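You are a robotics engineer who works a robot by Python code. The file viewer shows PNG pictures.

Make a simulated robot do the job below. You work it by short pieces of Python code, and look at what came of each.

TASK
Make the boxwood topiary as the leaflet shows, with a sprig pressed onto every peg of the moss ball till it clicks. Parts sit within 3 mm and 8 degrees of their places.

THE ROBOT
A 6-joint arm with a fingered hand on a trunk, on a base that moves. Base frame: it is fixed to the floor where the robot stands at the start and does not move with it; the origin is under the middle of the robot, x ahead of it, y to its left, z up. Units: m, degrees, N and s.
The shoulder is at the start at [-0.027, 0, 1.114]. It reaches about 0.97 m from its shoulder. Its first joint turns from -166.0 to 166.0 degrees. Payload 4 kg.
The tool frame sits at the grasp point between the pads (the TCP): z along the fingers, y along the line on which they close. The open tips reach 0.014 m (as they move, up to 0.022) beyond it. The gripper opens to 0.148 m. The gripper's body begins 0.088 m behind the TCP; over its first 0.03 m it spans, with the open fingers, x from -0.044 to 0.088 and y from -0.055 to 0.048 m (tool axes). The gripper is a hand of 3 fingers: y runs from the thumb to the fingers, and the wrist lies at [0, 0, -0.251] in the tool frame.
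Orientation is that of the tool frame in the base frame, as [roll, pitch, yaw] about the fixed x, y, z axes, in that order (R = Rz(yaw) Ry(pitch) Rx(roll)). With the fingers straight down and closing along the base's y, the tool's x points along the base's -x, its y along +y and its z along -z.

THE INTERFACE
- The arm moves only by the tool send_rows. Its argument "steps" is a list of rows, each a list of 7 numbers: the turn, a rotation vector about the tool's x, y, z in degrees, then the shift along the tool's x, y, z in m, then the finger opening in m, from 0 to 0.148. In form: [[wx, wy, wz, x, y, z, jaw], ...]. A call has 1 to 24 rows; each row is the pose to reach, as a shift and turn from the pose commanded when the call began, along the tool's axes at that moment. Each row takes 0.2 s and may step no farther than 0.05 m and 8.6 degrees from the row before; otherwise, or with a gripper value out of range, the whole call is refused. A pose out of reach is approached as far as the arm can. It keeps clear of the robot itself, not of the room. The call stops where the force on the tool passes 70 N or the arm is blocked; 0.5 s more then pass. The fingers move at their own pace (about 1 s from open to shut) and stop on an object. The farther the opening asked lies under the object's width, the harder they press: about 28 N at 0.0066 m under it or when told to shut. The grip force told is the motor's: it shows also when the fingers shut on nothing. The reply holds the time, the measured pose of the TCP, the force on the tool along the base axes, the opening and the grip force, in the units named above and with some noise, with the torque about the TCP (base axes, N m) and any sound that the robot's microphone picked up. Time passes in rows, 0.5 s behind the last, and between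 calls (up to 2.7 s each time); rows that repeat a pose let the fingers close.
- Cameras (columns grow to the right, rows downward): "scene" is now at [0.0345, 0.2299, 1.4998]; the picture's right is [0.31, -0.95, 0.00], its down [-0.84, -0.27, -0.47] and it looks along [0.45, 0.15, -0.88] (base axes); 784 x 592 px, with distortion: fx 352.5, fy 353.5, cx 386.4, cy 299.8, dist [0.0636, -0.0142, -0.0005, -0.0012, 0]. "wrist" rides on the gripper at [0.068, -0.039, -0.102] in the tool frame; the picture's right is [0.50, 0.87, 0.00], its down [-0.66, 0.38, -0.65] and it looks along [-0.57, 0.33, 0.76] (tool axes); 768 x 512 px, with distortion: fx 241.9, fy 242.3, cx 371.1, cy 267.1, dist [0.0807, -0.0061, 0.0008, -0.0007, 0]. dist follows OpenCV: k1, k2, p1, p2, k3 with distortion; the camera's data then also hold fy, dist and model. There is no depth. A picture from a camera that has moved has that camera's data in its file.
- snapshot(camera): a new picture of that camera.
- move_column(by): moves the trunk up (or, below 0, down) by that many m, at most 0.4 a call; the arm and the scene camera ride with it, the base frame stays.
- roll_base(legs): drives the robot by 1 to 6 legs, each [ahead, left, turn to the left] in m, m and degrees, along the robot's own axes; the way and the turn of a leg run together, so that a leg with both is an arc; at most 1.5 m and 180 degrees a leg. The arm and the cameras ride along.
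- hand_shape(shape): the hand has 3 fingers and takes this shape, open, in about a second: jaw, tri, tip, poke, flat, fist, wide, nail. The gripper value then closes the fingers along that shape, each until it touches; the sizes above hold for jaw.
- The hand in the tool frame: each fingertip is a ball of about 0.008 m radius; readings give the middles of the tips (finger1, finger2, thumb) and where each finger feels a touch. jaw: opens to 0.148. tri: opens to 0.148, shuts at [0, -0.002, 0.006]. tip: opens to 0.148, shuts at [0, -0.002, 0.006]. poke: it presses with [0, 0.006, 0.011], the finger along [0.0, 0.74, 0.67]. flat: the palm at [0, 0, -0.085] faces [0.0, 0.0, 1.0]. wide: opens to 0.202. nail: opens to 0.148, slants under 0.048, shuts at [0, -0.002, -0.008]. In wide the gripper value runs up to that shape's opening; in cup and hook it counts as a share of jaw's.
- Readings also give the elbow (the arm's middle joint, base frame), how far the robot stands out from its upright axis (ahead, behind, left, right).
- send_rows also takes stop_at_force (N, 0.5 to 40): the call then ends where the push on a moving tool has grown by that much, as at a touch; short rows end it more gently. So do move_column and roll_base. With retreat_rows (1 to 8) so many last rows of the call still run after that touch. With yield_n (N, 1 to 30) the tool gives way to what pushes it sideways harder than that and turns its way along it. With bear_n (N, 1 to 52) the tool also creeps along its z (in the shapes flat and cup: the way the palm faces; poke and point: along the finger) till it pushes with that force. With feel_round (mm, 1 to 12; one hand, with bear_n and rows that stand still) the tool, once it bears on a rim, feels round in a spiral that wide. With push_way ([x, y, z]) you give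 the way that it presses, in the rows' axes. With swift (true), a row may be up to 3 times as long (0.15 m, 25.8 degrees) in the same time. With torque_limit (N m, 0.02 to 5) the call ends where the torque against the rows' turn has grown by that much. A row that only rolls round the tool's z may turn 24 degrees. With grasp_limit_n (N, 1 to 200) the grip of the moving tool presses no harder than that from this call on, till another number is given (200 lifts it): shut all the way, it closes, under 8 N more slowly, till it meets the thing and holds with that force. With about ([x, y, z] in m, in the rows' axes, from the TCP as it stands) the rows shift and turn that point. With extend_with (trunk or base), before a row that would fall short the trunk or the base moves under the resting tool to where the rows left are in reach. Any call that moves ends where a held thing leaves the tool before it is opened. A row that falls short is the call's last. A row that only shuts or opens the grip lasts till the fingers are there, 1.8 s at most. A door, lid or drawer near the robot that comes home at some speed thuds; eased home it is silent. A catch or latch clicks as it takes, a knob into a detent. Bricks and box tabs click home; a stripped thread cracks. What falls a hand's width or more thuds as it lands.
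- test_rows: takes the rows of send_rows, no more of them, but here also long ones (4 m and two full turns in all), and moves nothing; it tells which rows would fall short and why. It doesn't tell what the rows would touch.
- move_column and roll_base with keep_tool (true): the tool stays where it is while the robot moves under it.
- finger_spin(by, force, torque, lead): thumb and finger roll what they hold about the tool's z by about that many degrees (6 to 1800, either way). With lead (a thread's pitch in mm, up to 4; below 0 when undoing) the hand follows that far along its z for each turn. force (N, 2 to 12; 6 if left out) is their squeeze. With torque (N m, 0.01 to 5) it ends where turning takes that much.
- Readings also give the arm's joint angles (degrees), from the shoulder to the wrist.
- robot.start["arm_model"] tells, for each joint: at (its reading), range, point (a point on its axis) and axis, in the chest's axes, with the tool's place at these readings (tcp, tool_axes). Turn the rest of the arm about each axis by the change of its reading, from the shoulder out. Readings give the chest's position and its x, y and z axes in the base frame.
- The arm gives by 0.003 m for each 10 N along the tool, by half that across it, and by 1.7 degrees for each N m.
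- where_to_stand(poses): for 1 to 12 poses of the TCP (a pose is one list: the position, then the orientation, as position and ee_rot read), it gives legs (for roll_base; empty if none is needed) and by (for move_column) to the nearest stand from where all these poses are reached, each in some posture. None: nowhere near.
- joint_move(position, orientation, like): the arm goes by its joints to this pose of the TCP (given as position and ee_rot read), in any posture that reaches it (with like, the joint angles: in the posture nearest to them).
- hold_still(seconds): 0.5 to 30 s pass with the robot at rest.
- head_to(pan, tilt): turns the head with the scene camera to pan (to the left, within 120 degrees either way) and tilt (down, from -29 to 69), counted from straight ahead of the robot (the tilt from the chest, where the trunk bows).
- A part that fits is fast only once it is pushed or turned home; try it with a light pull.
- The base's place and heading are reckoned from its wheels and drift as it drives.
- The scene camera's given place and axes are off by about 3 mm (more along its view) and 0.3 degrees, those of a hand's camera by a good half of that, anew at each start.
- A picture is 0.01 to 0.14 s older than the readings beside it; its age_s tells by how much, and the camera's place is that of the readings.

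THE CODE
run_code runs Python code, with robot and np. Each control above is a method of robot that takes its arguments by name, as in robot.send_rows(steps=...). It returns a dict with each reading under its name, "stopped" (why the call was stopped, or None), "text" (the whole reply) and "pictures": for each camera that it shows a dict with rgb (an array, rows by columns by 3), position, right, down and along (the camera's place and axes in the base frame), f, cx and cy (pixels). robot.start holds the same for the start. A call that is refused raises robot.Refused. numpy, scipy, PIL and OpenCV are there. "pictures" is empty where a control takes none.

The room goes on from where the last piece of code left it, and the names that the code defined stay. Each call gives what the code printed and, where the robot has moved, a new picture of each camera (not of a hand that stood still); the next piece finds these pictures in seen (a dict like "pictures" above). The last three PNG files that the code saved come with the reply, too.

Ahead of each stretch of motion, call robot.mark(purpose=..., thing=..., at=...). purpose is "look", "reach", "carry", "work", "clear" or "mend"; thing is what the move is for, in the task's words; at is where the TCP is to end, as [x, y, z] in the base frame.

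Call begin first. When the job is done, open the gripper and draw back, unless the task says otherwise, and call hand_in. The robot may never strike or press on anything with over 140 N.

Request:
begin()

```text
The code runs in /workdir/runs/start0.
t: 0.0
position: [0.3899, -0.1224, 1.0439]
ee_rot: [180.0, 0.0, 180.0]
ft_force: [0.0, -0.7, -0.5]
torque: [0.0, 0.0, -0.01]
gripper_width: 0.1478
finger_force: 0.1
shape: jaw
fingertips: [[0.0708, 0.0413, 0.0057], [-0.0705, 0.0409, 0.0059], [0.0008, -0.0816, 0.0057]]
joint angles: [17.5, 6.8, 0.0, 110.9, 3.0, 54.5, -109.1]
elbow: [0.1004, -0.0259, 1.4672]
trunk travel left (down, up): [-0.264, 0.053]
robot x, y, heading: [-0.0015, 0.0026, 0.0]
stands out: [0.473, 0.285, 0.357, 0.26]
chest position: [-0.0575, 0.0009, 1.1171]
chest axes: [[0.9898, 0.0, -0.1427], [0.0, 1.0, 0.0], [0.1427, 0.0, 0.9898]]
head pan, tilt: [17.9, 61.7]
at 0 s; pictures: scene, wrist
```

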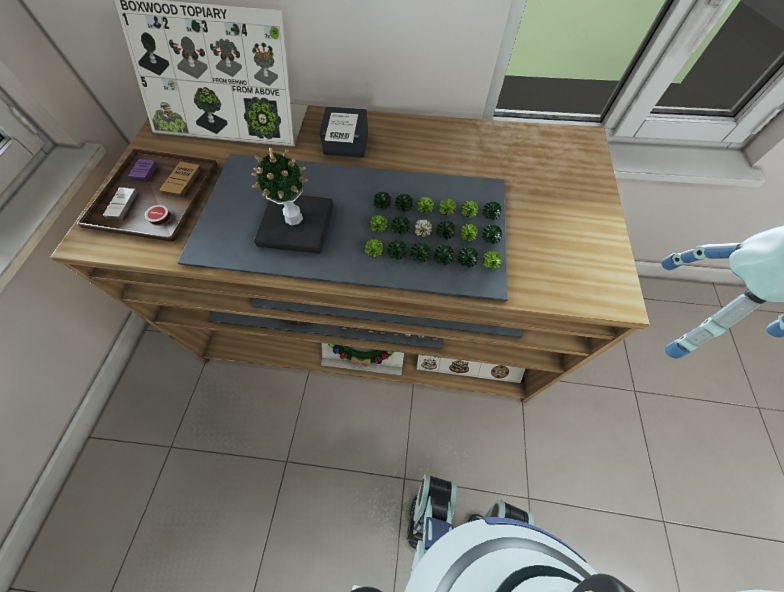

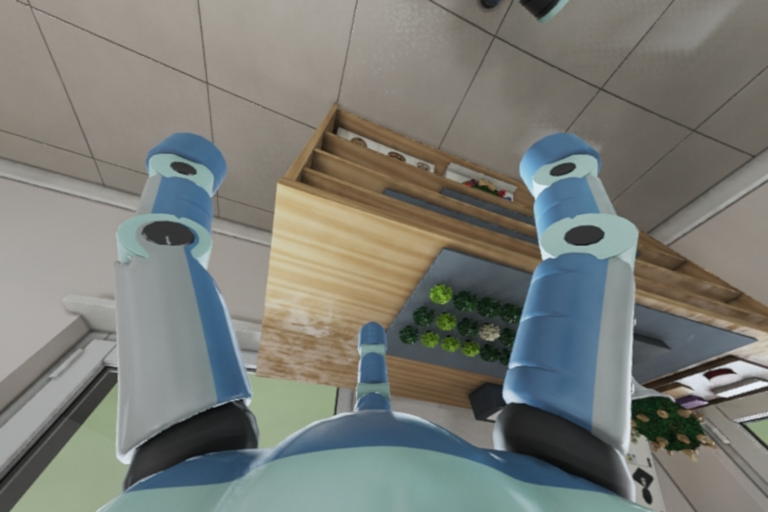

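```python
from PIL import Image
import cv2, json
print(robot.start.keys())
for k,v in robot.start.items():
    if k not in('pictures','text'): print(k, v)
p=robot.start['pictures']
for c in p:
    print(c,{k:v for k,v in p[c].items() if k!='rgb'})
def crop(img,box,s,name):
    im=Image.fromarray(img).crop(box)
    im=im.resize((int(im.width*s),int(im.height*s)),Image.LANCZOS); im.save(name)
crop(p['scene']['rgb'],(110,0,310,150),6,'a.png')
crop(p['scene']['rgb'],(230,130,520,300),4.5,'b.png')
```

```text
dict_keys(['stopped', 'text', 't', 'position', 'ee_rot', 'ft_force', 'torque', 'gripper_width', 'finger_force', 'shape', 'fingertips', 'joint angles', 'elbow', 'trunk travel left (down, up)', 'robot x, y, heading', 'stands out', 'chest position', 'chest axes', 'head pan, tilt', 'pictures', 'arm_model'])
stopped None
t 0.0
position [0.3899, -0.1224, 1.0439]
ee_rot [180.0, 0.0, 180.0]
ft_force [0.0, -0.7, -0.5]
torque [0.0, 0.0, -0.01]
gripper_width 0.1478
finger_force 0.1
shape jaw
fingertips [[0.0708, 0.0413, 0.0057], [-0.0705, 0.0409, 0.0059], [0.0008, -0.0816, 0.0057]]
joint angles [17.5, 6.8, 0.0, 110.9, 3.0, 54.5, -109.1]
elbow [0.1004, -0.0259, 1.4672]
trunk travel left (down, up) [-0.264, 0.053]
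robot x, y, heading [-0.0015, 0.0026, 0.0]
stands out [0.473, 0.285, 0.357, 0.26]
chest position [-0.0575, 0.0009, 1.1171]
chest axes [[0.9898, 0.0, -0.1427], [0.0, 1.0, 0.0], [0.1427, 0.0, 0.9898]]
head pan, tilt [17.9, 61.7]
arm_model {'at': [17.48, 6.83, 0.0, 110.89, 3.02, 54.48, -109.07], 'range': [[-164.0, 164.0], [-84.0, 118.0], [0.0, 0.0], [2.0, 147.0], [-164.0, 164.0], [-115.0, 115.0], [-172.0, 172.0]], 'point': [[0.03, 0.0, -0.1675], [0.03, 0.0, 0.0], [0.0427, -0.004, 0.1115], [0.1085, -0.0247, 0.3672], [0.2187, -0.0594, 0.3494], [0.4172, -0.1219, 0.2401], [0.4272, -0.1219, 0.1708]], 'axis': [[0.0, 0.0, -1.0], [0.3003, 0.9538, 0.0], [0.0, 0.0, 0.0], [0.3003, 0.9538, 0.0], [0.8444, -0.2658, -0.4651], [0.3233, 0.9452, 0.0467], [0.1428, 0.0, -0.9898]], 'slides': [False, False, False, False, False, False, False], 'tcp': [0.453, -0.1219, -0.008], 'tool_axes': [[-0.9898, 0.0, -0.1428], [0.0, 1.0, 0.0], [0.1428, 0.0, -0.9898]]}
scene {'position': array([0.0345, 0.2299, 1.4998]), 'right': array([ 0.3079, -0.9514,  0.    ]), 'down': array([-0.838 , -0.2712, -0.4736]), 'along': array([ 0.4506,  0.1458, -0.8808]), 'f': 352.5, 'cx': 386.4, 'cy': 299.8, 'fy': 353.5, 'dist': array([ 0.0636, -0.0142, -0.0005, -0.0012,  0.    ]), 'model': 'radial', 'age_s': 0.08}
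wrist {'position': array([ 0.323 , -0.1602,  1.1477]), 'right': array([-4.997e-01,  8.662e-01, -1.000e-04]), 'down': array([0.6556, 0.3782, 0.6535]), 'along': array([ 0.5661,  0.3264, -0.7569]), 'f': 241.9, 'cx': 371.1, 'cy': 267.1, 'fy': 242.3, 'dist': array([ 0.0807, -0.0061,  0.0008, -0.0007,  0.    ]), 'model': 'radial', 'age_s': 0.101}
at 0 s; pictures: a.png, b.png
```

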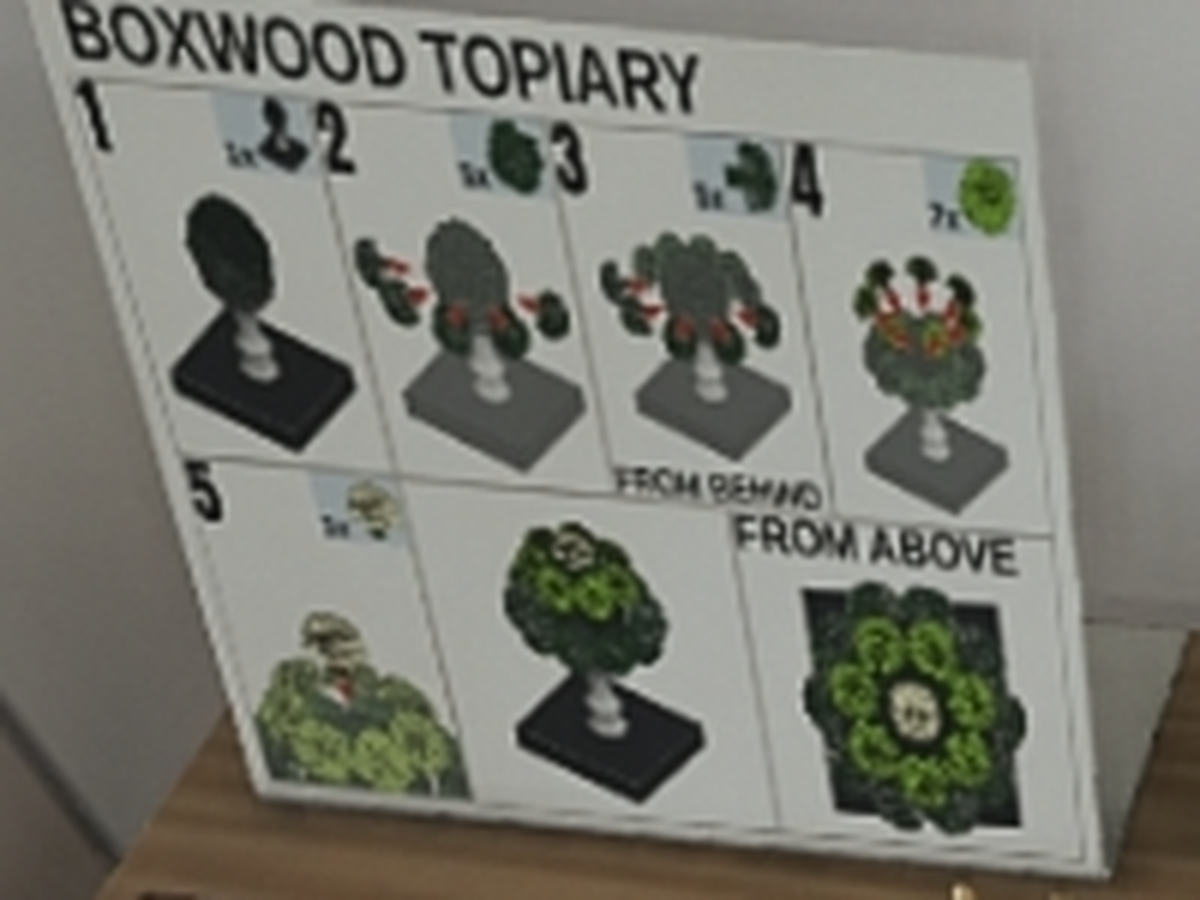

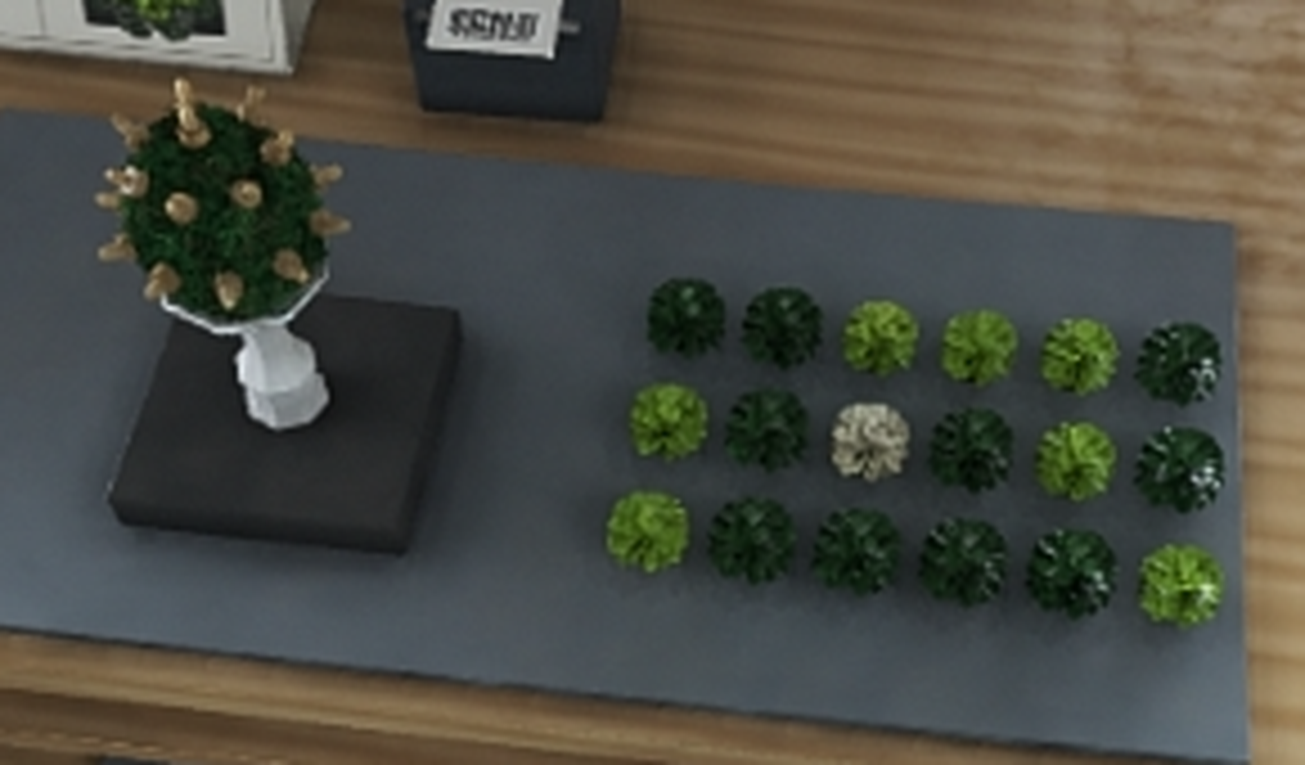

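```python
from scipy.spatial.transform import Rotation as Rot
from scipy.optimize import least_squares
np.set_printoptions(precision=4,suppress=True,linewidth=150)
def Kof(c): return np.array([[c['f'],0,c['cx']],[0,c['fy'],c['cy']],[0,0,1.]])
def Rof(c):
    M=np.array([c['right'],c['down'],c['along']]).T
    u,s,vt=np.linalg.svd(M); return u@vt
def ray(c,uv):
    n=cv2.undistortPointsIter(np.array(uv,float).reshape(-1,1,2),Kof(c),np.array(c['dist']),None,None,(3,100,1e-9)).reshape(-1,2)
    d=np.c_[n,np.ones(len(n))]@Rof(c).T
    d/=np.linalg.norm(d,axis=1)[:,None]
    return d[0] if np.ndim(uv)==1 else d
def proj(c,P):
    Q=(np.atleast_2d(P)-c['position'])@Rof(c)
    uv,_=cv2.projectPoints(Q.astype(float),np.zeros(3),np.zeros(3),Kof(c),np.array(c['dist']))
    uv=uv.reshape(-1,2); return uv[0] if np.ndim(P)==1 else uv
def onz(c,uv,z):
    d=ray(c,uv); t=(z-c['position'][2])/d[...,2]
    return c['position']+d*np.expand_dims(t,-1)
def tri(obs):
    A=np.zeros((3,3));b=np.zeros(3)
    for c,uv in obs:
        d=ray(c,uv);M=np.eye(3)-np.outer(d,d);A+=M;b+=M@c['position']
    P=np.linalg.solve(A,b)
    return P,[np.round(proj(c,P)-uv,1) for c,uv in obs]
def snap(cam,n=6):
    L=[robot.snapshot(camera=cam) for i in range(n)]
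    c=dict(L[0]['pictures'][cam]); c['rgb']=np.mean([l['pictures'][cam]['rgb'] for l in L],0).round().astype(np.uint8)
    for k in('position','right','down','along'): c[k]=np.mean([l['pictures'][cam][k] for l in L],0)
    return c
S0=snap('scene');W0=snap('wrist')
crop(S0['rgb'],(235,135,345,265),8,'a.png')
crop(W0['rgb'],(380,230,720,470),4,'b.png')
crop(S0['rgb'],(110,0,310,150),6,'c.png')
for s,w in[((492,260),(441,293)),((492,210),(408,335)),((423,227.5),(489,332)),((507,299),(443,248)),((649,324),(278,181)),((606,127),(257,376))]:
    print(tri([(S0,s),(W0,w)]))
```

```text
(array([0.5637, 0.1406, 0.8114]), [array([ 0., -0.]), array([ 0., -0.])])
(array([0.715 , 0.1679, 0.8121]), [array([ 0.1, -0.1]), array([ 0.1, -0.1])])
(array([0.6086, 0.3199, 0.8116]), [array([ 0.1, -0.3]), array([ 0.1, -0.3])])
(array([0.4865, 0.0863, 0.7868]), [array([ 0. , -0.2]), array([ 0.1, -0.2])])
(array([ 0.5151, -0.2081,  0.7893]), [array([0. , 0.2]), array([-0. ,  0.4])])
(array([ 1.1372, -0.09  ,  0.7952]), [array([-1.3,  1.3]), array([-1.1,  1.2])])
at 0 s; pictures: a.png, b.png, c.png
```

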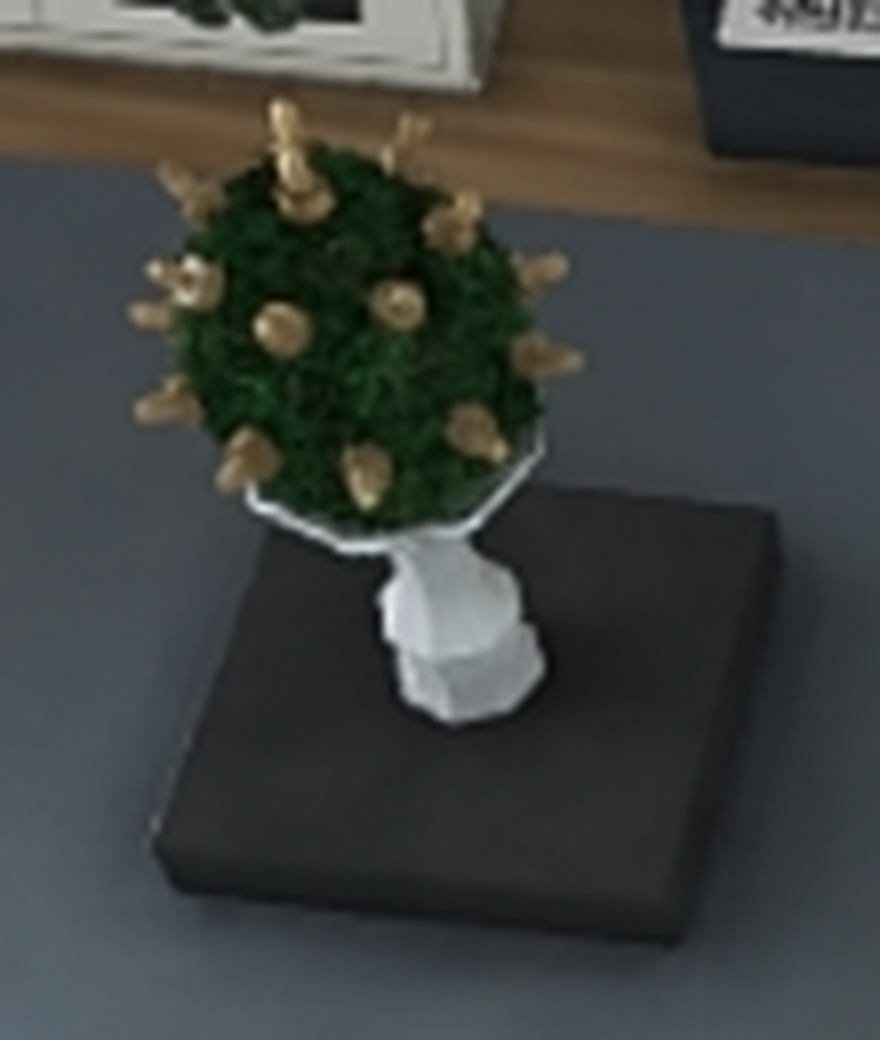

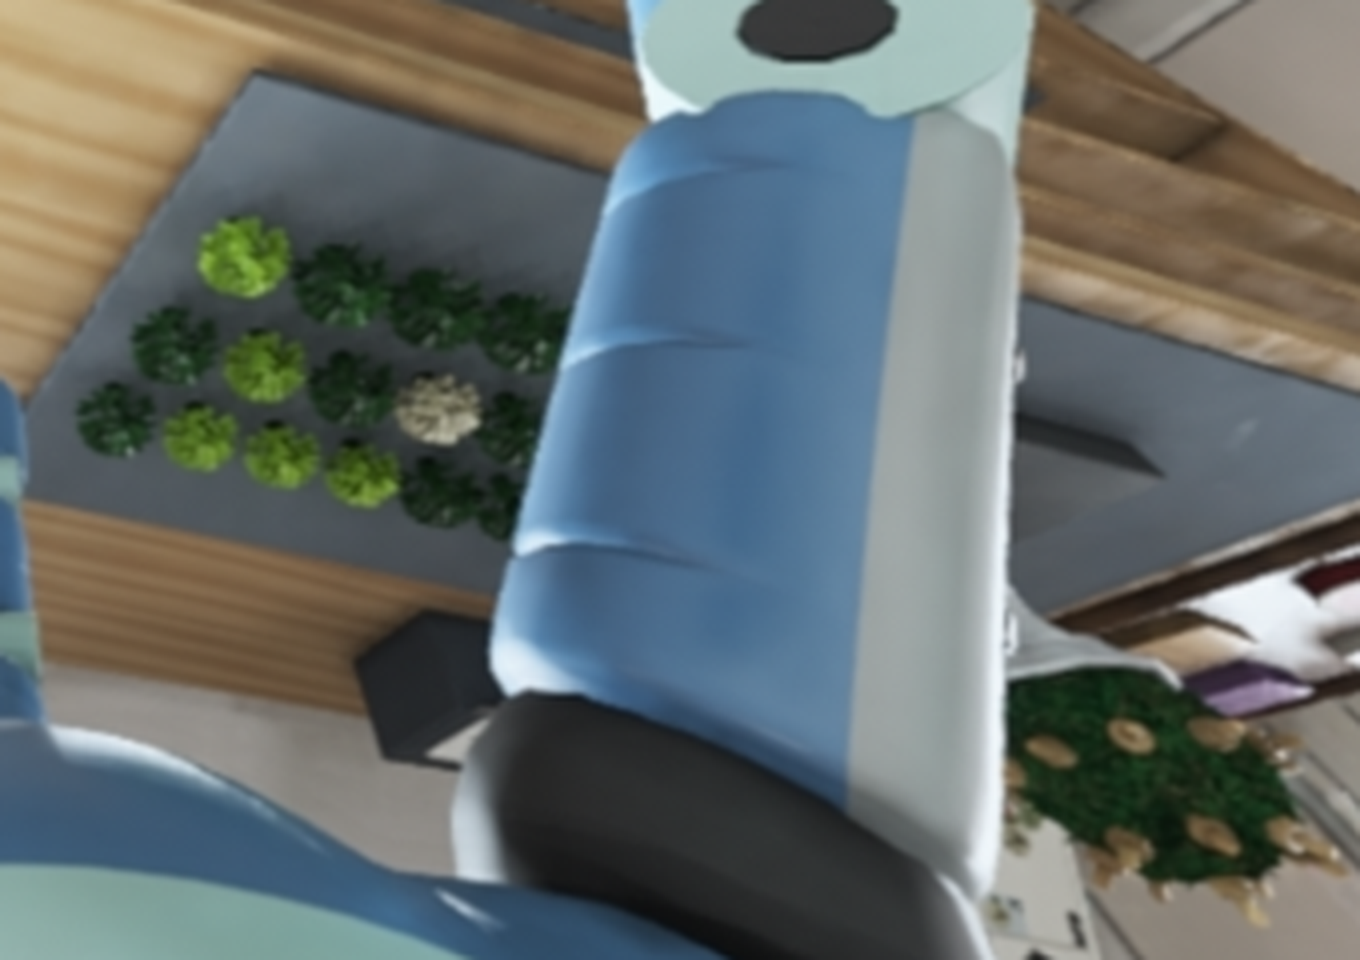

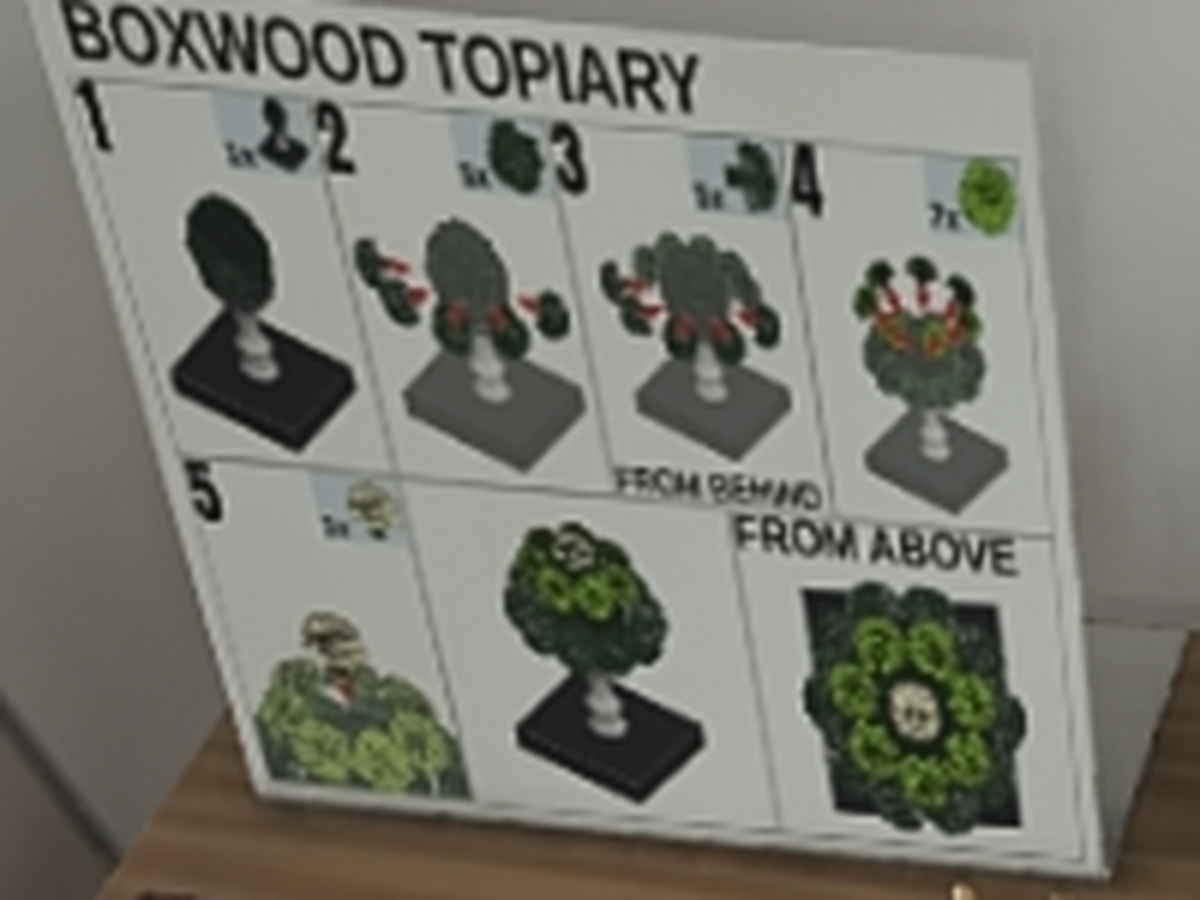

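```python
def s2(x,y): return (235+x/8-0.5,135+y/8-0.5)
def w2(x,y): return (380+x/4-0.5,230+y/4-0.5)
for q in [(152,845),(778,515),(690,905),(175,890),(682,945)]:
    print(q,onz(S0,s2(*q),0.79),onz(S0,s2(*q),0.815))
print(tri([(S0,s2(152,845)),(W0,w2(1165,475))]))
print(tri([(S0,s2(175,890)),(W0,w2(1130,440))]))
print(tri([(S0,s2(355,335)),(W0,w2(1150,760))]))
crop(W0['rgb'],(620,380,730,480),10,'b.png')
for name,q in dict(tl=(113,0),tr=(282,10),bl=(152,132),br=(295,146),box1=(322,154),box2=(366,156),tray1=(80,228),tray2=(174,240),tray3=(218,161),tray4=(136,150),T1=(52,258),T2=(649,324),T3=(606,127),T4=(310,104),m1=(179,263),m2=(507,299),m3=(505,180),m4=(229,153)).items():
    print(name,onz(S0,q,0.788))
```

```text
(152, 845) [0.4556 0.7129 0.79  ] [0.4408 0.6959 0.815 ]
(778, 515) [0.6437 0.5808 0.79  ] [0.6222 0.5684 0.815 ]
(690, 905) [0.4866 0.5467 0.79  ] [0.4707 0.5356 0.815 ]
(175, 890) [0.4424 0.6983 0.79  ] [0.428  0.6818 0.815 ]
(682, 945) [0.4719 0.5432 0.79  ] [0.4565 0.5322 0.815 ]
(array([0.4447, 0.7001, 0.8091]), [array([ 0. , -0.2]), array([ 0.1, -0.1])])
(array([0.4438, 0.6998, 0.7878]), [array([ 0., -0.]), array([ 0., -0.])])
(array([0.5304, 0.6349, 0.9442]), [array([-0.3,  1.6]), array([-0.5,  1.7])])
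tl [1.3076 1.7341 0.788 ]
tr [1.4711 1.1139 0.788 ]
bl [0.7173 1.1733 0.788 ]
br [0.8018 0.7595 0.788 ]
box1 [0.7963 0.6723 0.788 ]
box2 [0.8288 0.5488 0.788 ]
tray1 [0.3567 1.1254 0.788 ]
tray2 [0.3962 0.8954 0.788 ]
tray3 [0.6744 0.9364 0.788 ]
tray4 [0.6373 1.17   0.788 ]
T1 [0.2633 1.1236 0.788 ]
T2 [ 0.5165 -0.2089  0.788 ]
T3 [ 1.1552 -0.0964  0.788 ]
T4 [0.9926 0.794  0.788 ]
m1 [0.3411 0.8463 0.788 ]
m2 [0.4853 0.0865 0.788 ]
m3 [0.8555 0.1513 0.788 ]
m4 [0.7132 0.9238 0.788 ]
at 0 s; pictures: b.png
```

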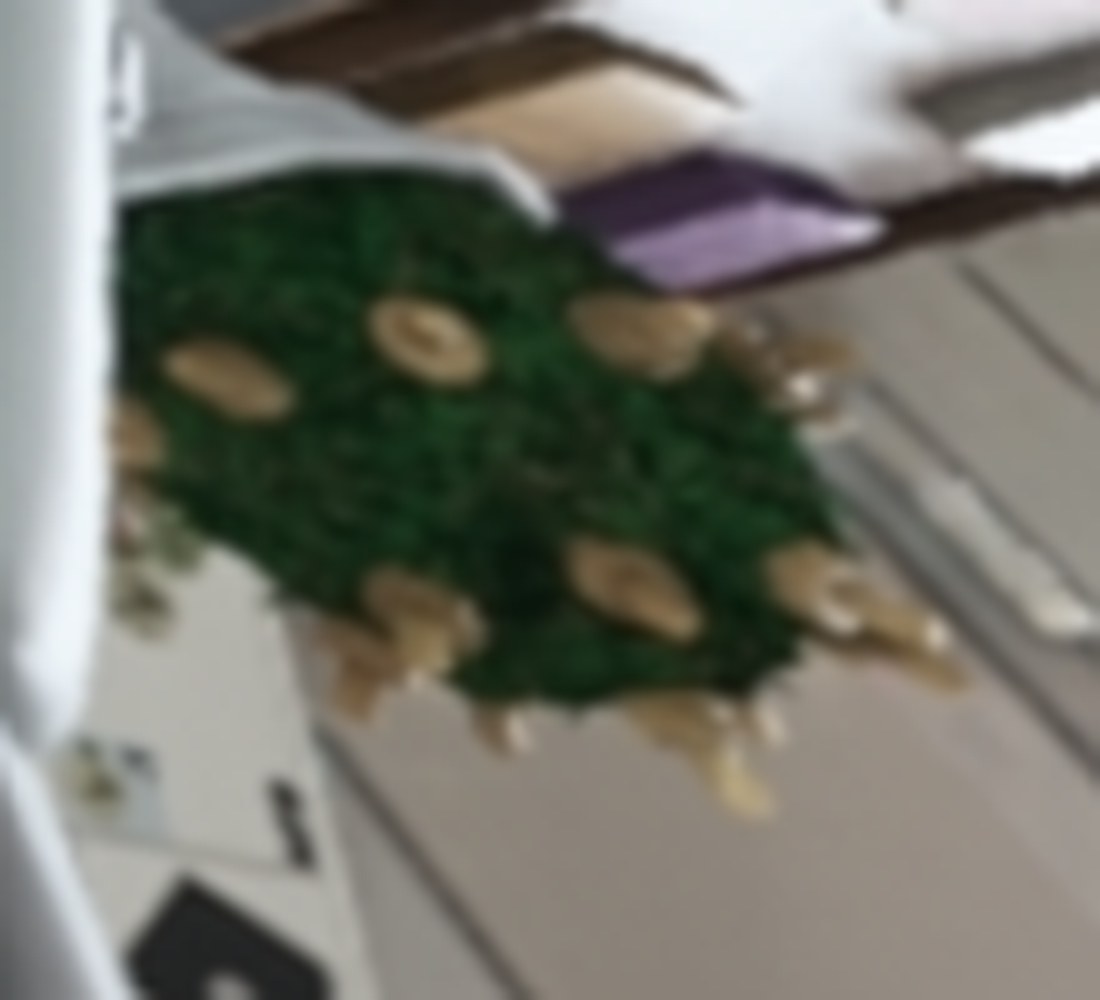

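```python
def dirv(az,el):
    az,el=np.radians(az),np.radians(el); return np.array([np.cos(el)*np.cos(az),np.cos(el)*np.sin(az),np.sin(el)])
low=[(135,313),(142,410),(228,485),(368,500),(500,452),(575,360),(560,265)]
up=[(168,172),(155,270),(280,330),(405,305),(468,205),(415,122),(283,108)]
def w3(x,y): return (620+x/10-0.5,380+y/10-0.5)
def res(x):
    C=x[:3];R,a1,e1,a2,e2=x[3:]
    r=[]
    for i,q in enumerate(low): r+=list(proj(S0,C+R*dirv(a1+36*i,e1))-s2(*q))
    for i,q in enumerate(up): r+=list(proj(S0,C+R*dirv(a2+360/7*i,e2))-s2(*q))
    r+=list(proj(S0,C+[0,0,R])-s2(288,160))
    r+=list(proj(W0,C+[0,0,R])-w3(745,795))
    return np.array(r)
f=least_squares(res,[0.53,0.63,0.95,0.07,110,10,90,45]);print(f.x,np.round(f.fun,1))
def overlay(c,pts,box,s,name,lines=(),r=3):
    im=Image.fromarray(c['rgb']).crop(box); im=np.array(im.resize((int(im.width*s),int(im.height*s)),Image.BICUBIC))
    T=lambda P:tuple(np.round(((proj(c,P)+0.5-box[:2])*s-0.5)).astype(int).tolist())
    for P in pts: cv2.circle(im,T(P),r,(255,0,0),1)
    for a,b in lines: cv2.line(im,T(a),T(b),(0,255,255),1)
    Image.fromarray(im).save(name)
x=f.x;C=x[:3];R=x[3]
D=[dirv(x[4]+36*i,x[5]) for i in range(10)]+[dirv(x[6]+360/7*i,x[7]) for i in range(7)]+[np.array([0,0,1.])]
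overlay(S0,[C+R*d for d in D],(235,135,345,265),8,'a.png',[(C+R*d,C+(R-0.015)*d) for d in D])
overlay(W0,[C+R*d for d in D],(620,380,730,480),10,'b.png',[(C+R*d,C+(R-0.015)*d) for d in D])
```

```text
[  0.5363   0.6379   0.9388   0.06   100.6241   3.1106  87.9758  46.3793] [ 0.3  0.  -0.2  0.3  0.   0.  -0.1  0.1 -0.1 -0.1 -0.4 -0.   0.  -0.2 -0.   0.1  0.5  0.2 -1.5 -0.1  0.6 -0.9  0.7 -0.1  0.1 -0.1 -0.2 -0.   0.5
 -0.1  0.3 -0.7]
at 0 s; pictures: a.png, b.png
```

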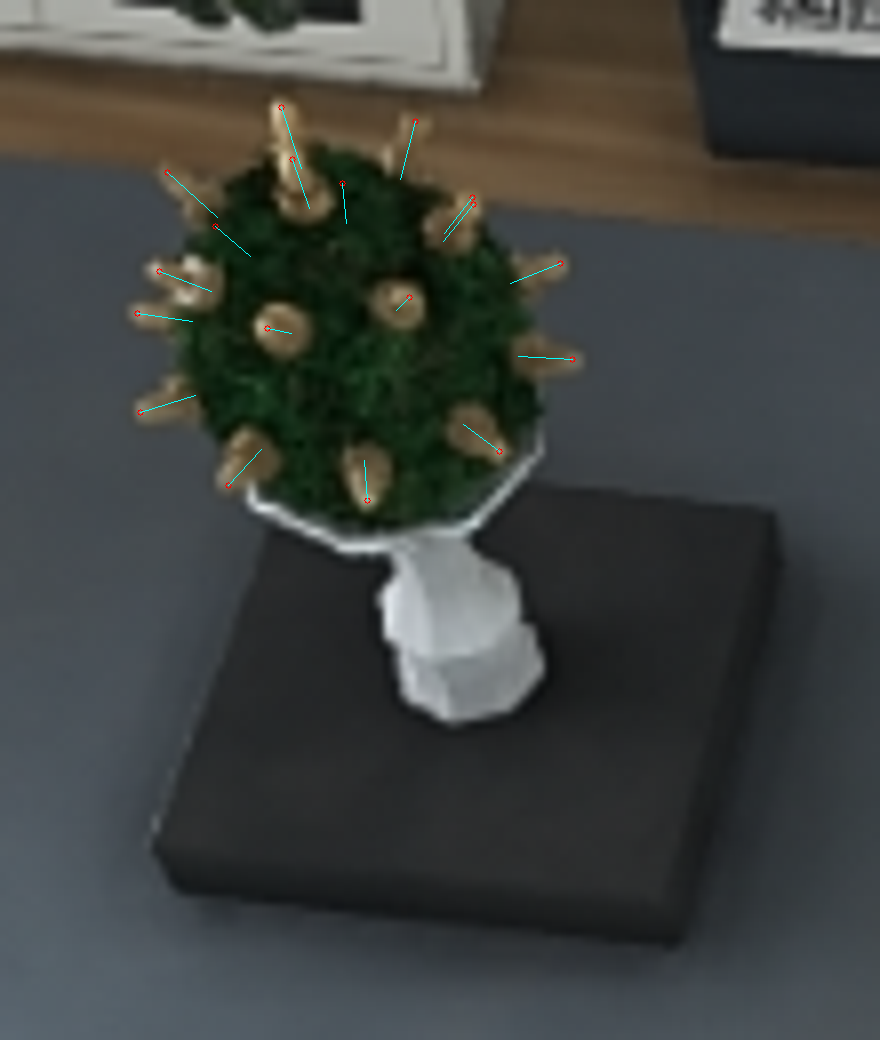

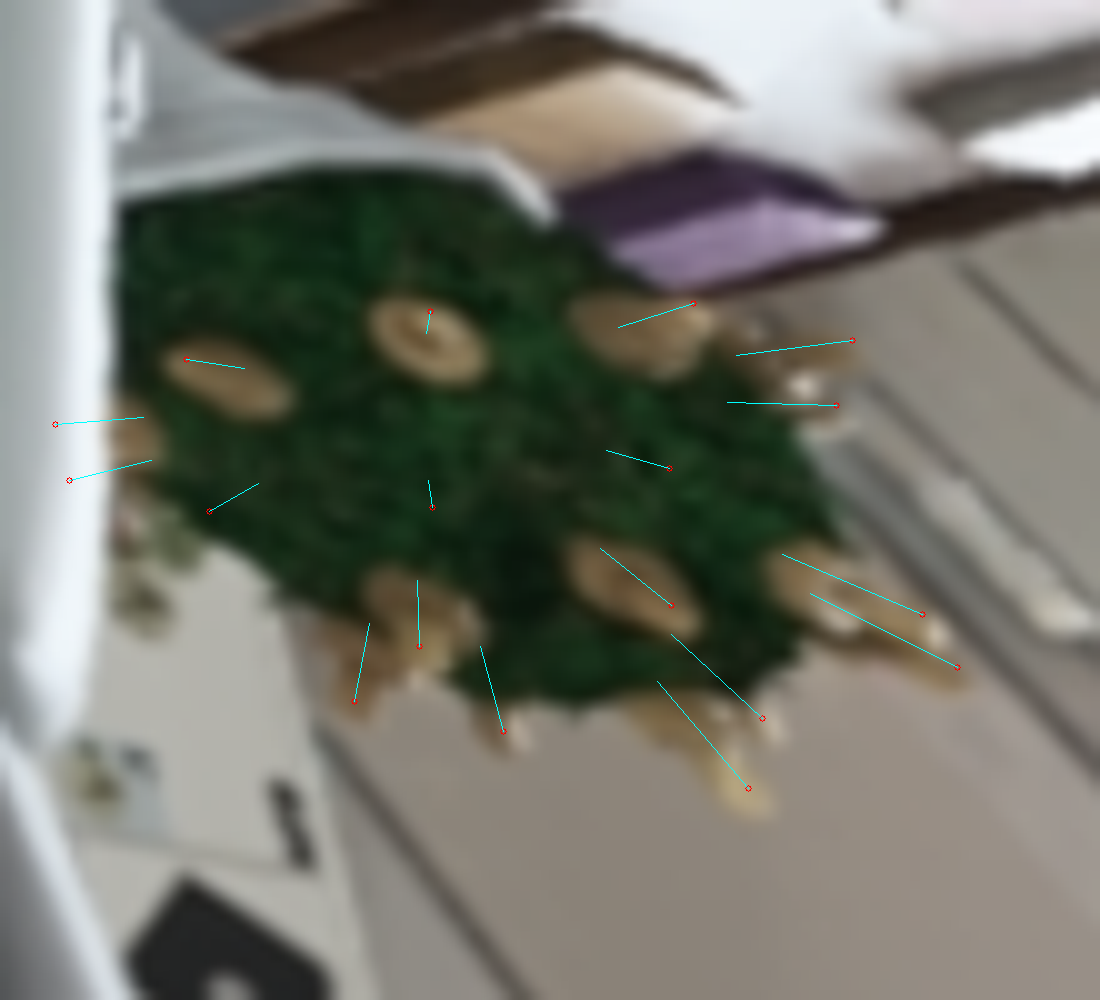

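```python
AM=robot.start['arm_model']
JI=[0,1,3,4,5,6]
q_at=np.array(AM['at'])[JI];QR=np.array(AM['range'])[JI];PT=np.array(AM['point'])[JI];AX=np.array(AM['axis'])[JI];AX/=np.linalg.norm(AX,axis=1)[:,None]
def orth(M):
    u,s,vt=np.linalg.svd(M);return u@vt
T0R=orth(np.array(AM['tool_axes']).T);T0p=np.array(AM['tcp'])
def rodr(a,t):
    K=np.array([[0,-a[2],a[1]],[a[2],0,-a[0]],[-a[1],a[0],0]]);return np.eye(3)+np.sin(t)*K+(1-np.cos(t))*K@K
def fk(q,full=False):
    R=np.eye(3);p=np.zeros(3);ps=[];ax=[]
    for i in range(6):
        ps.append(R@PT[i]+p);ax.append(R@AX[i])
        Ri=rodr(AX[i],np.radians(q[i]-q_at[i]));p=R@(PT[i]-Ri@PT[i])+p;R=R@Ri
    return (R@T0p+p,R@T0R,np.array(ps),np.array(ax)) if full else (R@T0p+p,R@T0R)
def ik(p,R,q0,n=60):
    q=np.array(q0,float)
    for it in range(n):
        pp,RR,ps,ax=fk(q,True)
        e=np.r_[p-pp,0.3*Rot.from_matrix(R@RR.T).as_rotvec()]
        if np.linalg.norm(e)<1e-5: break
        J=np.r_[np.cross(ax,pp-ps).T,0.3*ax.T]
        dq=np.linalg.solve(J.T@J+1e-5*np.eye(6),J.T@e); m=np.abs(dq).max()
        if m>0.3: dq*=0.3/m
        q=q+np.degrees(dq)
    return q,np.linalg.norm(e)
def margin(q): return np.minimum(q-QR[:,0],QR[:,1]-q)
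ch_p0=np.array(robot.start['chest position']);ch_R0=orth(np.array(robot.start['chest axes']).T)
pp,RR=fk(q_at);print(ch_R0@pp+ch_p0,ch_R0@RR)
print(fk(np.zeros(6),True))
# sprigs
spx=[[(685,317),(782,327),(880,337),(979,347),(1079,356),(1179,363)],[(668,422),(767,430),(870,441),(971,449),(1075,461),(1180,468)],[(648,531),(752,540),(856,551),(963,562),(1071,572),(1180,586)]]
col=["DDLLLD","LDCDLD","LDDDDL"]
SP={}
for i in range(3):
    for j in range(6):
        SP[i,j]=onz(S0,(230+spx[i][j][0]/4.5-0.5,130+spx[i][j][1]/4.5-0.5),0.812)
TH=10.7
RT=Rot.from_euler('z',TH,degrees=True).as_matrix()
for k in SP: print(k,col[k[0]][k[1]],SP[k],RT.T@SP[k])
print(RT.T@C)
Image.fromarray(S0['rgb']).crop((330,440,660,592)).resize((1320,608)).save('a.png')
print(onz(S0,(437,476),0.1),onz(S0,(510,502),0.1),onz(S0,(523,400),0),onz(S0,(205,360),0))
```

```text
[ 0.3897 -0.121   1.0445] [[-1.      0.      0.0001]
 [ 0.      1.      0.    ]
 [-0.0001  0.     -1.    ]]
(array([ 0.03  , -0.    ,  0.9707]), array([[-0.0002, -1.    ,  0.    ],
       [ 1.    , -0.0002, -0.    ],
       [ 0.    ,  0.    ,  1.    ]]), array([[ 0.03  ,  0.    , -0.1675],
       [ 0.03  ,  0.    ,  0.    ],
       [ 0.068 ,  0.    ,  0.3744],
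       [ 0.0301,  0.    ,  0.4849],
       [ 0.03  ,  0.    ,  0.72  ],
       [ 0.03  ,  0.    ,  0.79  ]]), array([[ 0.    ,  0.    , -1.    ],
       [-0.0001,  1.    ,  0.    ],
       [-0.0001,  1.    ,  0.    ],
       [-0.0001,  0.0001,  1.    ],
       [-0.0001,  1.    , -0.    ],
       [ 0.    , -0.    ,  1.    ]]))
(0, 0) D [0.6618 0.4456 0.812 ] [0.7331 0.315  0.812 ]
(0, 1) D [0.6718 0.3902 0.812 ] [0.7326 0.2586 0.812 ]
(0, 2) L [0.6817 0.3346 0.812 ] [0.732  0.2022 0.812 ]
(0, 3) L [0.6915 0.279  0.812 ] [0.7313 0.1457 0.812 ]
(0, 4) L [0.702  0.2236 0.812 ] [0.7313 0.0893 0.812 ]
(0, 5) D [0.7137 0.169  0.812 ] [0.7326 0.0336 0.812 ]
(1, 0) L [0.5858 0.4304 0.812 ] [0.6555 0.3142 0.812 ]
(1, 1) D [0.5973 0.3765 0.812 ] [0.6568 0.2591 0.812 ]
(1, 2) C [0.6073 0.3202 0.812 ] [0.6562 0.2019 0.812 ]
(1, 3) D [0.6188 0.266  0.812 ] [0.6574 0.1465 0.812 ]
(1, 4) L [0.6279 0.2102 0.812 ] [0.656  0.0899 0.812 ]
(1, 5) D [0.6402 0.1552 0.812 ] [0.6579 0.0336 0.812 ]
(2, 0) L [0.5122 0.417  0.812 ] [0.5807 0.3147 0.812 ]
(2, 1) D [0.5237 0.3625 0.812 ] [0.5819 0.2589 0.812 ]
(2, 2) D [0.5338 0.3079 0.812 ] [0.5817 0.2034 0.812 ]
(2, 3) D [0.5442 0.2523 0.812 ] [0.5816 0.1469 0.812 ]
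(2, 4) D [0.5552 0.197  0.812 ] [0.5821 0.0905 0.812 ]
(2, 5) L [0.5636 0.1414 0.812 ] [0.5801 0.0343 0.812 ]
[0.6454 0.5272 0.9388]
[0.1383 0.0761 0.1   ] [ 0.1416 -0.1762  0.1   ] [ 0.5285 -0.2061  0.    ] [0.2762 1.1376 0.    ]
at 0 s; pictures: a.png
```

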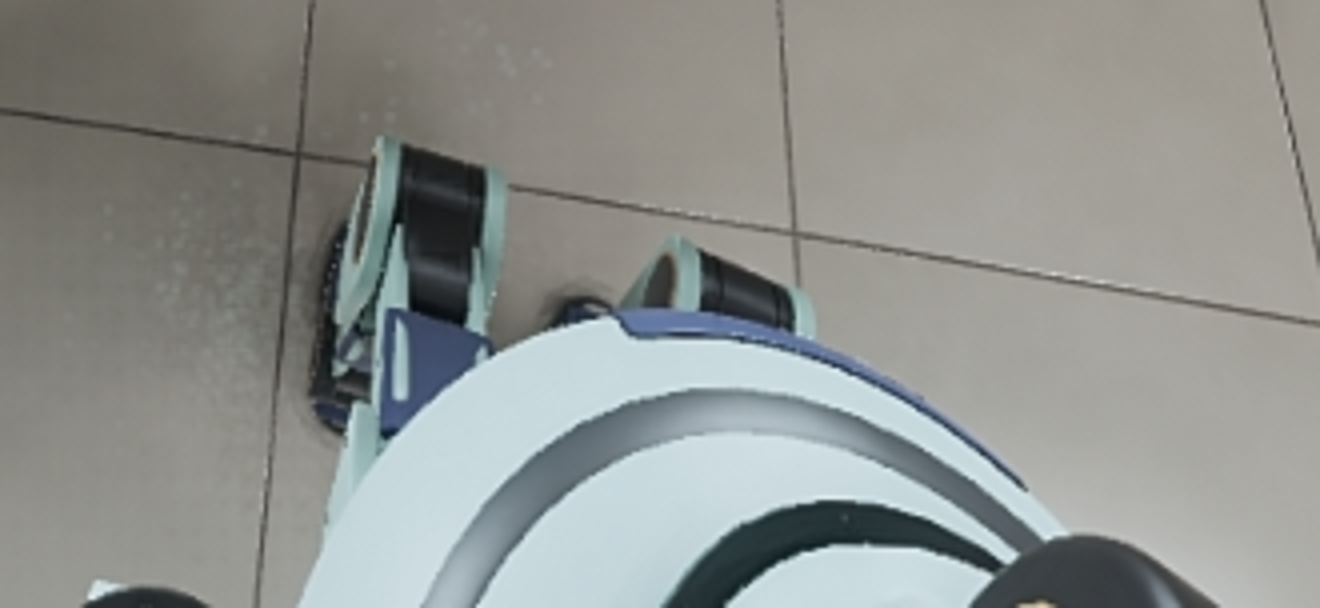

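```python
for z in (0.85,0.9,0.95): print([onz(S0,q,z) for q in [(490,518),(440,540),(405,585),(585,552)]])
def toolR(zdir,ydir):
    z=np.array(zdir,float);z/=np.linalg.norm(z);y=np.array(ydir,float);y-=z*(y@z);y/=np.linalg.norm(y);return np.array([np.cross(y,z),y,z]).T
Ct=RT.T@C
def best(p,R,bp,bh,dz=0):
    Rb=Rot.from_euler('z',bh,degrees=True).as_matrix()
    cR=Rb@ch_R0;cp=Rb@(ch_p0-[-0.0015,0.0026,0])+[bp[0],bp[1],dz]
    pl=cR.T@(p-cp);Rl=cR.T@R
    w=pl-0.251*Rl[:,2];a=-np.degrees(np.arctan2(w[1],w[0]-0.03))
    out=[]
    for q5,q6 in((0,50),(80,70),(-80,70),(0,-50)):
        q,e=ik(pl,Rl,[a,40,80,q5,q6,0],40)
        q[3]=(q[3]+180)%360-180;q[5]=(q[5]+180)%360-180
        if e<1e-3: out.append((margin(q)[:5].min(),q))
    return max(out,key=lambda t:t[0]) if out else (-99,None)
for bu in(0.0,0.05,0.1,0.15,0.2):
  for bv in(0.25,0.32,0.4,0.47):
    ms=[]
    for az in(90,126,162,198,234,270):
        d=dirv(az,3);ms.append(min(best(Ct+r*d,toolR(-d,[0,0,-1]),(bu,bv),0)[0] for r in(0.07,0.11)))
    for k in[(0,5),(0,0),(2,1)]:
        ms.append(best(RT.T@SP[k],toolR([0,0,-1],[0,1,0]),(bu,bv),0)[0])
    for az in(77,128,180,231,283,334):
        d=dirv(az,46);ms.append(min(best(Ct+r*d,toolR(-d,[0,0,-1]),(bu,bv),0)[0] for r in(0.07,0.11)))
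    print(bu,bv,np.round(ms).astype(int))
```

```text
[array([0.0534, 0.0677, 0.85  ]), array([0.0023, 0.1344, 0.85  ]), array([-0.0633,  0.1699,  0.85  ]), array([ 0.0571, -0.0705,  0.85  ])]
[array([0.0519, 0.0801, 0.9   ]), array([0.0048, 0.1417, 0.9   ]), array([-0.0558,  0.1746,  0.9   ]), array([ 0.0553, -0.0474,  0.9   ])]
[array([0.0505, 0.0926, 0.95  ]), array([0.0073, 0.1491, 0.95  ]), array([-0.0483,  0.1792,  0.95  ]), array([ 0.0536, -0.0243,  0.95  ])]
0.0 0.25 [-99 -99  31  22  36  21 -99 -99  68 -99  29  45  48 -99 -99]
0.0 0.32 [-99  15  30  17  34  15 -99 -99  68 -99  40  37  47 -99 -99]
0.0 0.4 [-99  20  28  15  31 -99 -99 -99  66 -99  48  31  48 -99 -99]
0.0 0.47 [-99  23  22  16  28 -99 -99 -99  63 -99  55  28  51 -99 -99]
0.05 0.25 [-99   8  28  15  29  22 -99  29  56 -99  33  36  38  32 -99]
0.05 0.32 [-99  13  27  10  30  17 -99  32  57 -99  42  29  36  28 -99]
0.05 0.4 [-99  18  22   7  28  10 -99  27  61 -99  50  22  37  22 -99]
0.05 0.47 [-99  22  15   8  26   4 -99 -99  66 -99  51  19  40  15 -99]
0.1 0.25 [-99   7  25   8  20  22  43  57  45 -99  35  28  28  39 -99]
0.1 0.32 [-99  12  24   3  22  18  23  58  45 -99  43  20  26  35 -99]
0.1 0.4 [-99  17  16   0  26  12 -99  56  49 -99  50  14  27  29 -99]
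0.1 0.47 [-99  20   8   1  25   6 -99  51  54  10  42  10  30  23 -99]
0.15 0.25 [-99   6  22   2  12  23  63  68  34 -99  36  22  19  44 -99]
0.15 0.32 [-99  11  21  -4  14  19  53  68  35 -99  43  13  17  40 -99]
0.15 0.4 [-99  16  10  -7  19  13  31  67  38   8  41   6  18  34 -99]
0.15 0.47 [ -4  19   2  -6  23   8 -99  65  44  17  32   2  21  28 -99]
0.2 0.25 [-99   4  21  -3   4  24  67  58  24 -99  36  16  10  48  -4]
0.2 0.32 [-99  10  18 -11   6  20  65  57  25   3  43   6   8  44   0]
0.2 0.4 [-11  15   6 -19  11  15  55  58  28  15  33  -2   9  38   0]
0.2 0.47 [ -2  19  -3 -12  18   9  33  62  34  22  24  -6  13  32  -2]
at 0 s; pictures: none, as the robot has not moved
```

```python
def pose6(p,R): return [float(v) for v in list(p)+list(Rot.from_matrix(R).as_euler('xyz',degrees=True))]
P=[]
for az in(126,162,198,234,270):
    d=dirv(az+TH,3);P.append(pose6(C+0.11*d,toolR(-d,[0,0,-1])))
for az in(126,270):
    d=dirv(az+TH,3);P.append(pose6(C+0.07*d,toolR(-d,[0,0,-1])))
for k in[(0,5),(0,0),(2,1)]: P.append(pose6(SP[k],toolR([0,0,-1],[0,1,0])))
r=robot.where_to_stand(poses=P);print(r)
for bu,bv in[(0.1,0.27),(0.09,0.28),(0.08,0.27)]:
  for bh in(0,10,20):
    print(bu,bv,bh)
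    for az in(126,162,198,270):
        d=dirv(az,3);print('  ',az,[np.round(best(Ct+r*d,toolR(-d,[0,0,-1]),(bu,bv),bh)[1]) for r in(0.07,0.11)])
    print('  ',best(RT.T@SP[0,5]+[0,0,0.04],toolR([0,0,-1],[0,1,0]),(bu,bv),bh))
```

```text
{'stopped': None, 'text': 'legs: [[0.075, 0.3, 0.0], [0.0, 0.0, 30.0]]\nby: 0.0', 'legs': [[0.075, 0.3, 0.0], [0.0, 0.0, 30.0]], 'by': 0.0, 'pictures': {}}
0.1 0.27 0
   126 [array([-52.,  70.,  59., -81., 104., -43.]), array([-55.,  73.,  54., -80., 107., -45.])]
   162 [array([ -51.,   52.,  110., -111.,   89.,  -14.]), array([ -56.,   52.,  113., -107.,   90.,  -12.])]
   198 [array([-29.,  47., 135.,  11., -96., 178.]), array([ -31.,   47.,  141.,   13., -103.,  179.])]
   270 [array([ 6., 58., 81., 84., 91., 32.]), array([10., 59., 80., 81., 94., 33.])]
   (np.float64(39.97101429309516), array([  19.757 ,   62.9624,   41.971 ,    2.9948,   67.3648, -110.7256]))
0.1 0.27 10
   126 [array([-43.,  70.,  58., -80., 103., -44.]), array([-46.,  72.,  53., -79., 106., -46.])]
   162 [array([ -42.,   51.,  110., -110.,   88.,  -14.]), array([ -47.,   51.,  112., -106.,   90.,  -13.])]
   198 [array([-20.,  46., 134.,  12., -96., 179.]), array([ -22.,   47.,  141.,   14., -102., -179.])]
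   270 [array([15., 58., 82., 85., 92., 32.]), array([19., 59., 80., 82., 95., 32.])]
   (np.float64(41.2751644367977), array([  29.471 ,   62.9144,   43.2752,    4.3824,   66.7145, -110.9562]))
0.1 0.27 20
   126 [array([-33.,  69.,  57., -79., 103., -44.]), array([-37.,  72.,  51., -78., 106., -47.])]
   162 [array([ -33.,   50.,  109., -109.,   87.,  -14.]), array([ -38.,   50.,  112., -105.,   89.,  -13.])]
   198 [array([ -12.,   46.,  134.,   14.,  -95., -180.]), array([ -14.,   46.,  140.,   16., -101., -178.])]
   270 [array([25., 59., 82., 87., 93., 31.]), array([28., 59., 81., 84., 95., 32.])]
   (np.float64(42.89505373846065), array([  39.1916,   62.9221,   44.8951,    5.6677,   65.909 , -111.2246]))
0.09 0.28 0
   126 [array([-51.,  70.,  60., -82., 103., -43.]), array([-54.,  72.,  55., -80., 106., -45.])]
   162 [array([ -50.,   52.,  111., -113.,   88.,  -14.]), array([ -54.,   51.,  113., -108.,   90.,  -12.])]
   198 [array([-27.,  47., 134.,   9., -95., 178.]), array([ -28.,   47.,  140.,   10., -102.,  179.])]
   270 [array([ 7., 59., 78., 83., 92., 34.]), array([11., 60., 77., 81., 95., 35.])]
   (np.float64(30.679563592610997), array([  20.2485,   67.4241,   32.6796,    2.9722,   72.2129, -110.9684]))
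0.09 0.28 10
   126 [array([-41.,  69.,  59., -81., 102., -43.]), array([-45.,  72.,  54., -79., 105., -46.])]
   162 [array([ -40.,   51.,  110., -112.,   87.,  -14.]), array([ -45.,   50.,  113., -107.,   89.,  -12.])]
   198 [array([-18.,  46., 134.,  10., -95., 179.]), array([ -19.,   46.,  140.,   12., -101., -180.])]
   270 [array([16., 60., 79., 85., 93., 34.]), array([20., 60., 77., 82., 95., 34.])]
   (np.float64(32.54506773571974), array([  29.9691,   67.1172,   34.5451,    4.3158,   71.2656, -111.1048]))
0.09 0.28 20
   126 [array([-32.,  69.,  58., -80., 102., -44.]), array([-35.,  71.,  53., -78., 105., -46.])]
   162 [array([ -31.,   50.,  110., -111.,   86.,  -14.]), array([ -36.,   50.,  112., -106.,   88.,  -12.])]
   198 [array([  -9.,   46.,  134.,   11.,  -95., -180.]), array([ -11.,   46.,  140.,   13., -101., -178.])]
   270 [array([25., 60., 79., 86., 93., 33.]), array([29., 60., 78., 83., 96., 34.])]
   (np.float64(34.75703439367544), array([  39.6958,   66.8503,   36.757 ,    5.5599,   70.1462, -111.3015]))
0.08 0.27 0
   126 [array([-51.,  72.,  54., -83., 103., -46.]), array([-54.,  75.,  49., -81., 106., -49.])]
   162 [array([ -49.,   52.,  108., -113.,   87.,  -16.]), array([ -54.,   52.,  111., -109.,   89.,  -14.])]
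   198 [array([-28.,  47., 132.,   9., -93., 177.]), array([ -29.,   47.,  138.,   11., -100.,  178.])]
   270 [array([ 6., 60., 76., 84., 92., 35.]), array([ 9., 61., 74., 81., 94., 36.])]
   (np.float64(24.332266455595995), array([  19.2195,   70.4133,   26.3323,    2.78  ,   75.5157, -109.7343]))
0.08 0.27 10
   126 [array([-41.,  72.,  53., -82., 103., -47.]), array([-45.,  74.,  47., -81., 106., -50.])]
   162 [array([ -40.,   52.,  107., -112.,   86.,  -16.]), array([ -45.,   51.,  110., -108.,   89.,  -14.])]
   198 [array([-19.,  46., 132.,  11., -93., 178.]), array([-20.,  46., 138.,  12., -99., 180.])]
   270 [array([15., 61., 76., 85., 92., 35.]), array([19., 61., 75., 83., 95., 36.])]
   (np.float64(26.829631494085717), array([  28.9425,   69.7798,   28.8296,    4.1139,   74.2358, -109.8145]))
0.08 0.27 20
   126 [array([-32.,  72.,  52., -81., 103., -48.]), array([-35.,  74.,  46., -80., 106., -50.])]
   162 [array([ -31.,   51.,  107., -111.,   85.,  -16.]), array([ -36.,   50.,  109., -107.,   88.,  -14.])]
   198 [array([-10.,  46., 131.,  12., -92., 180.]), array([ -12.,   46.,  138.,   14.,  -99., -179.])]
   270 [array([24., 61., 77., 87., 93., 35.]), array([28., 61., 75., 84., 95., 35.])]
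   (np.float64(29.62579055141582), array([  38.671 ,   69.2112,   31.6258,    5.3545,   72.8088, -109.972 ]))
at 0 s; pictures: scene, wrist
```

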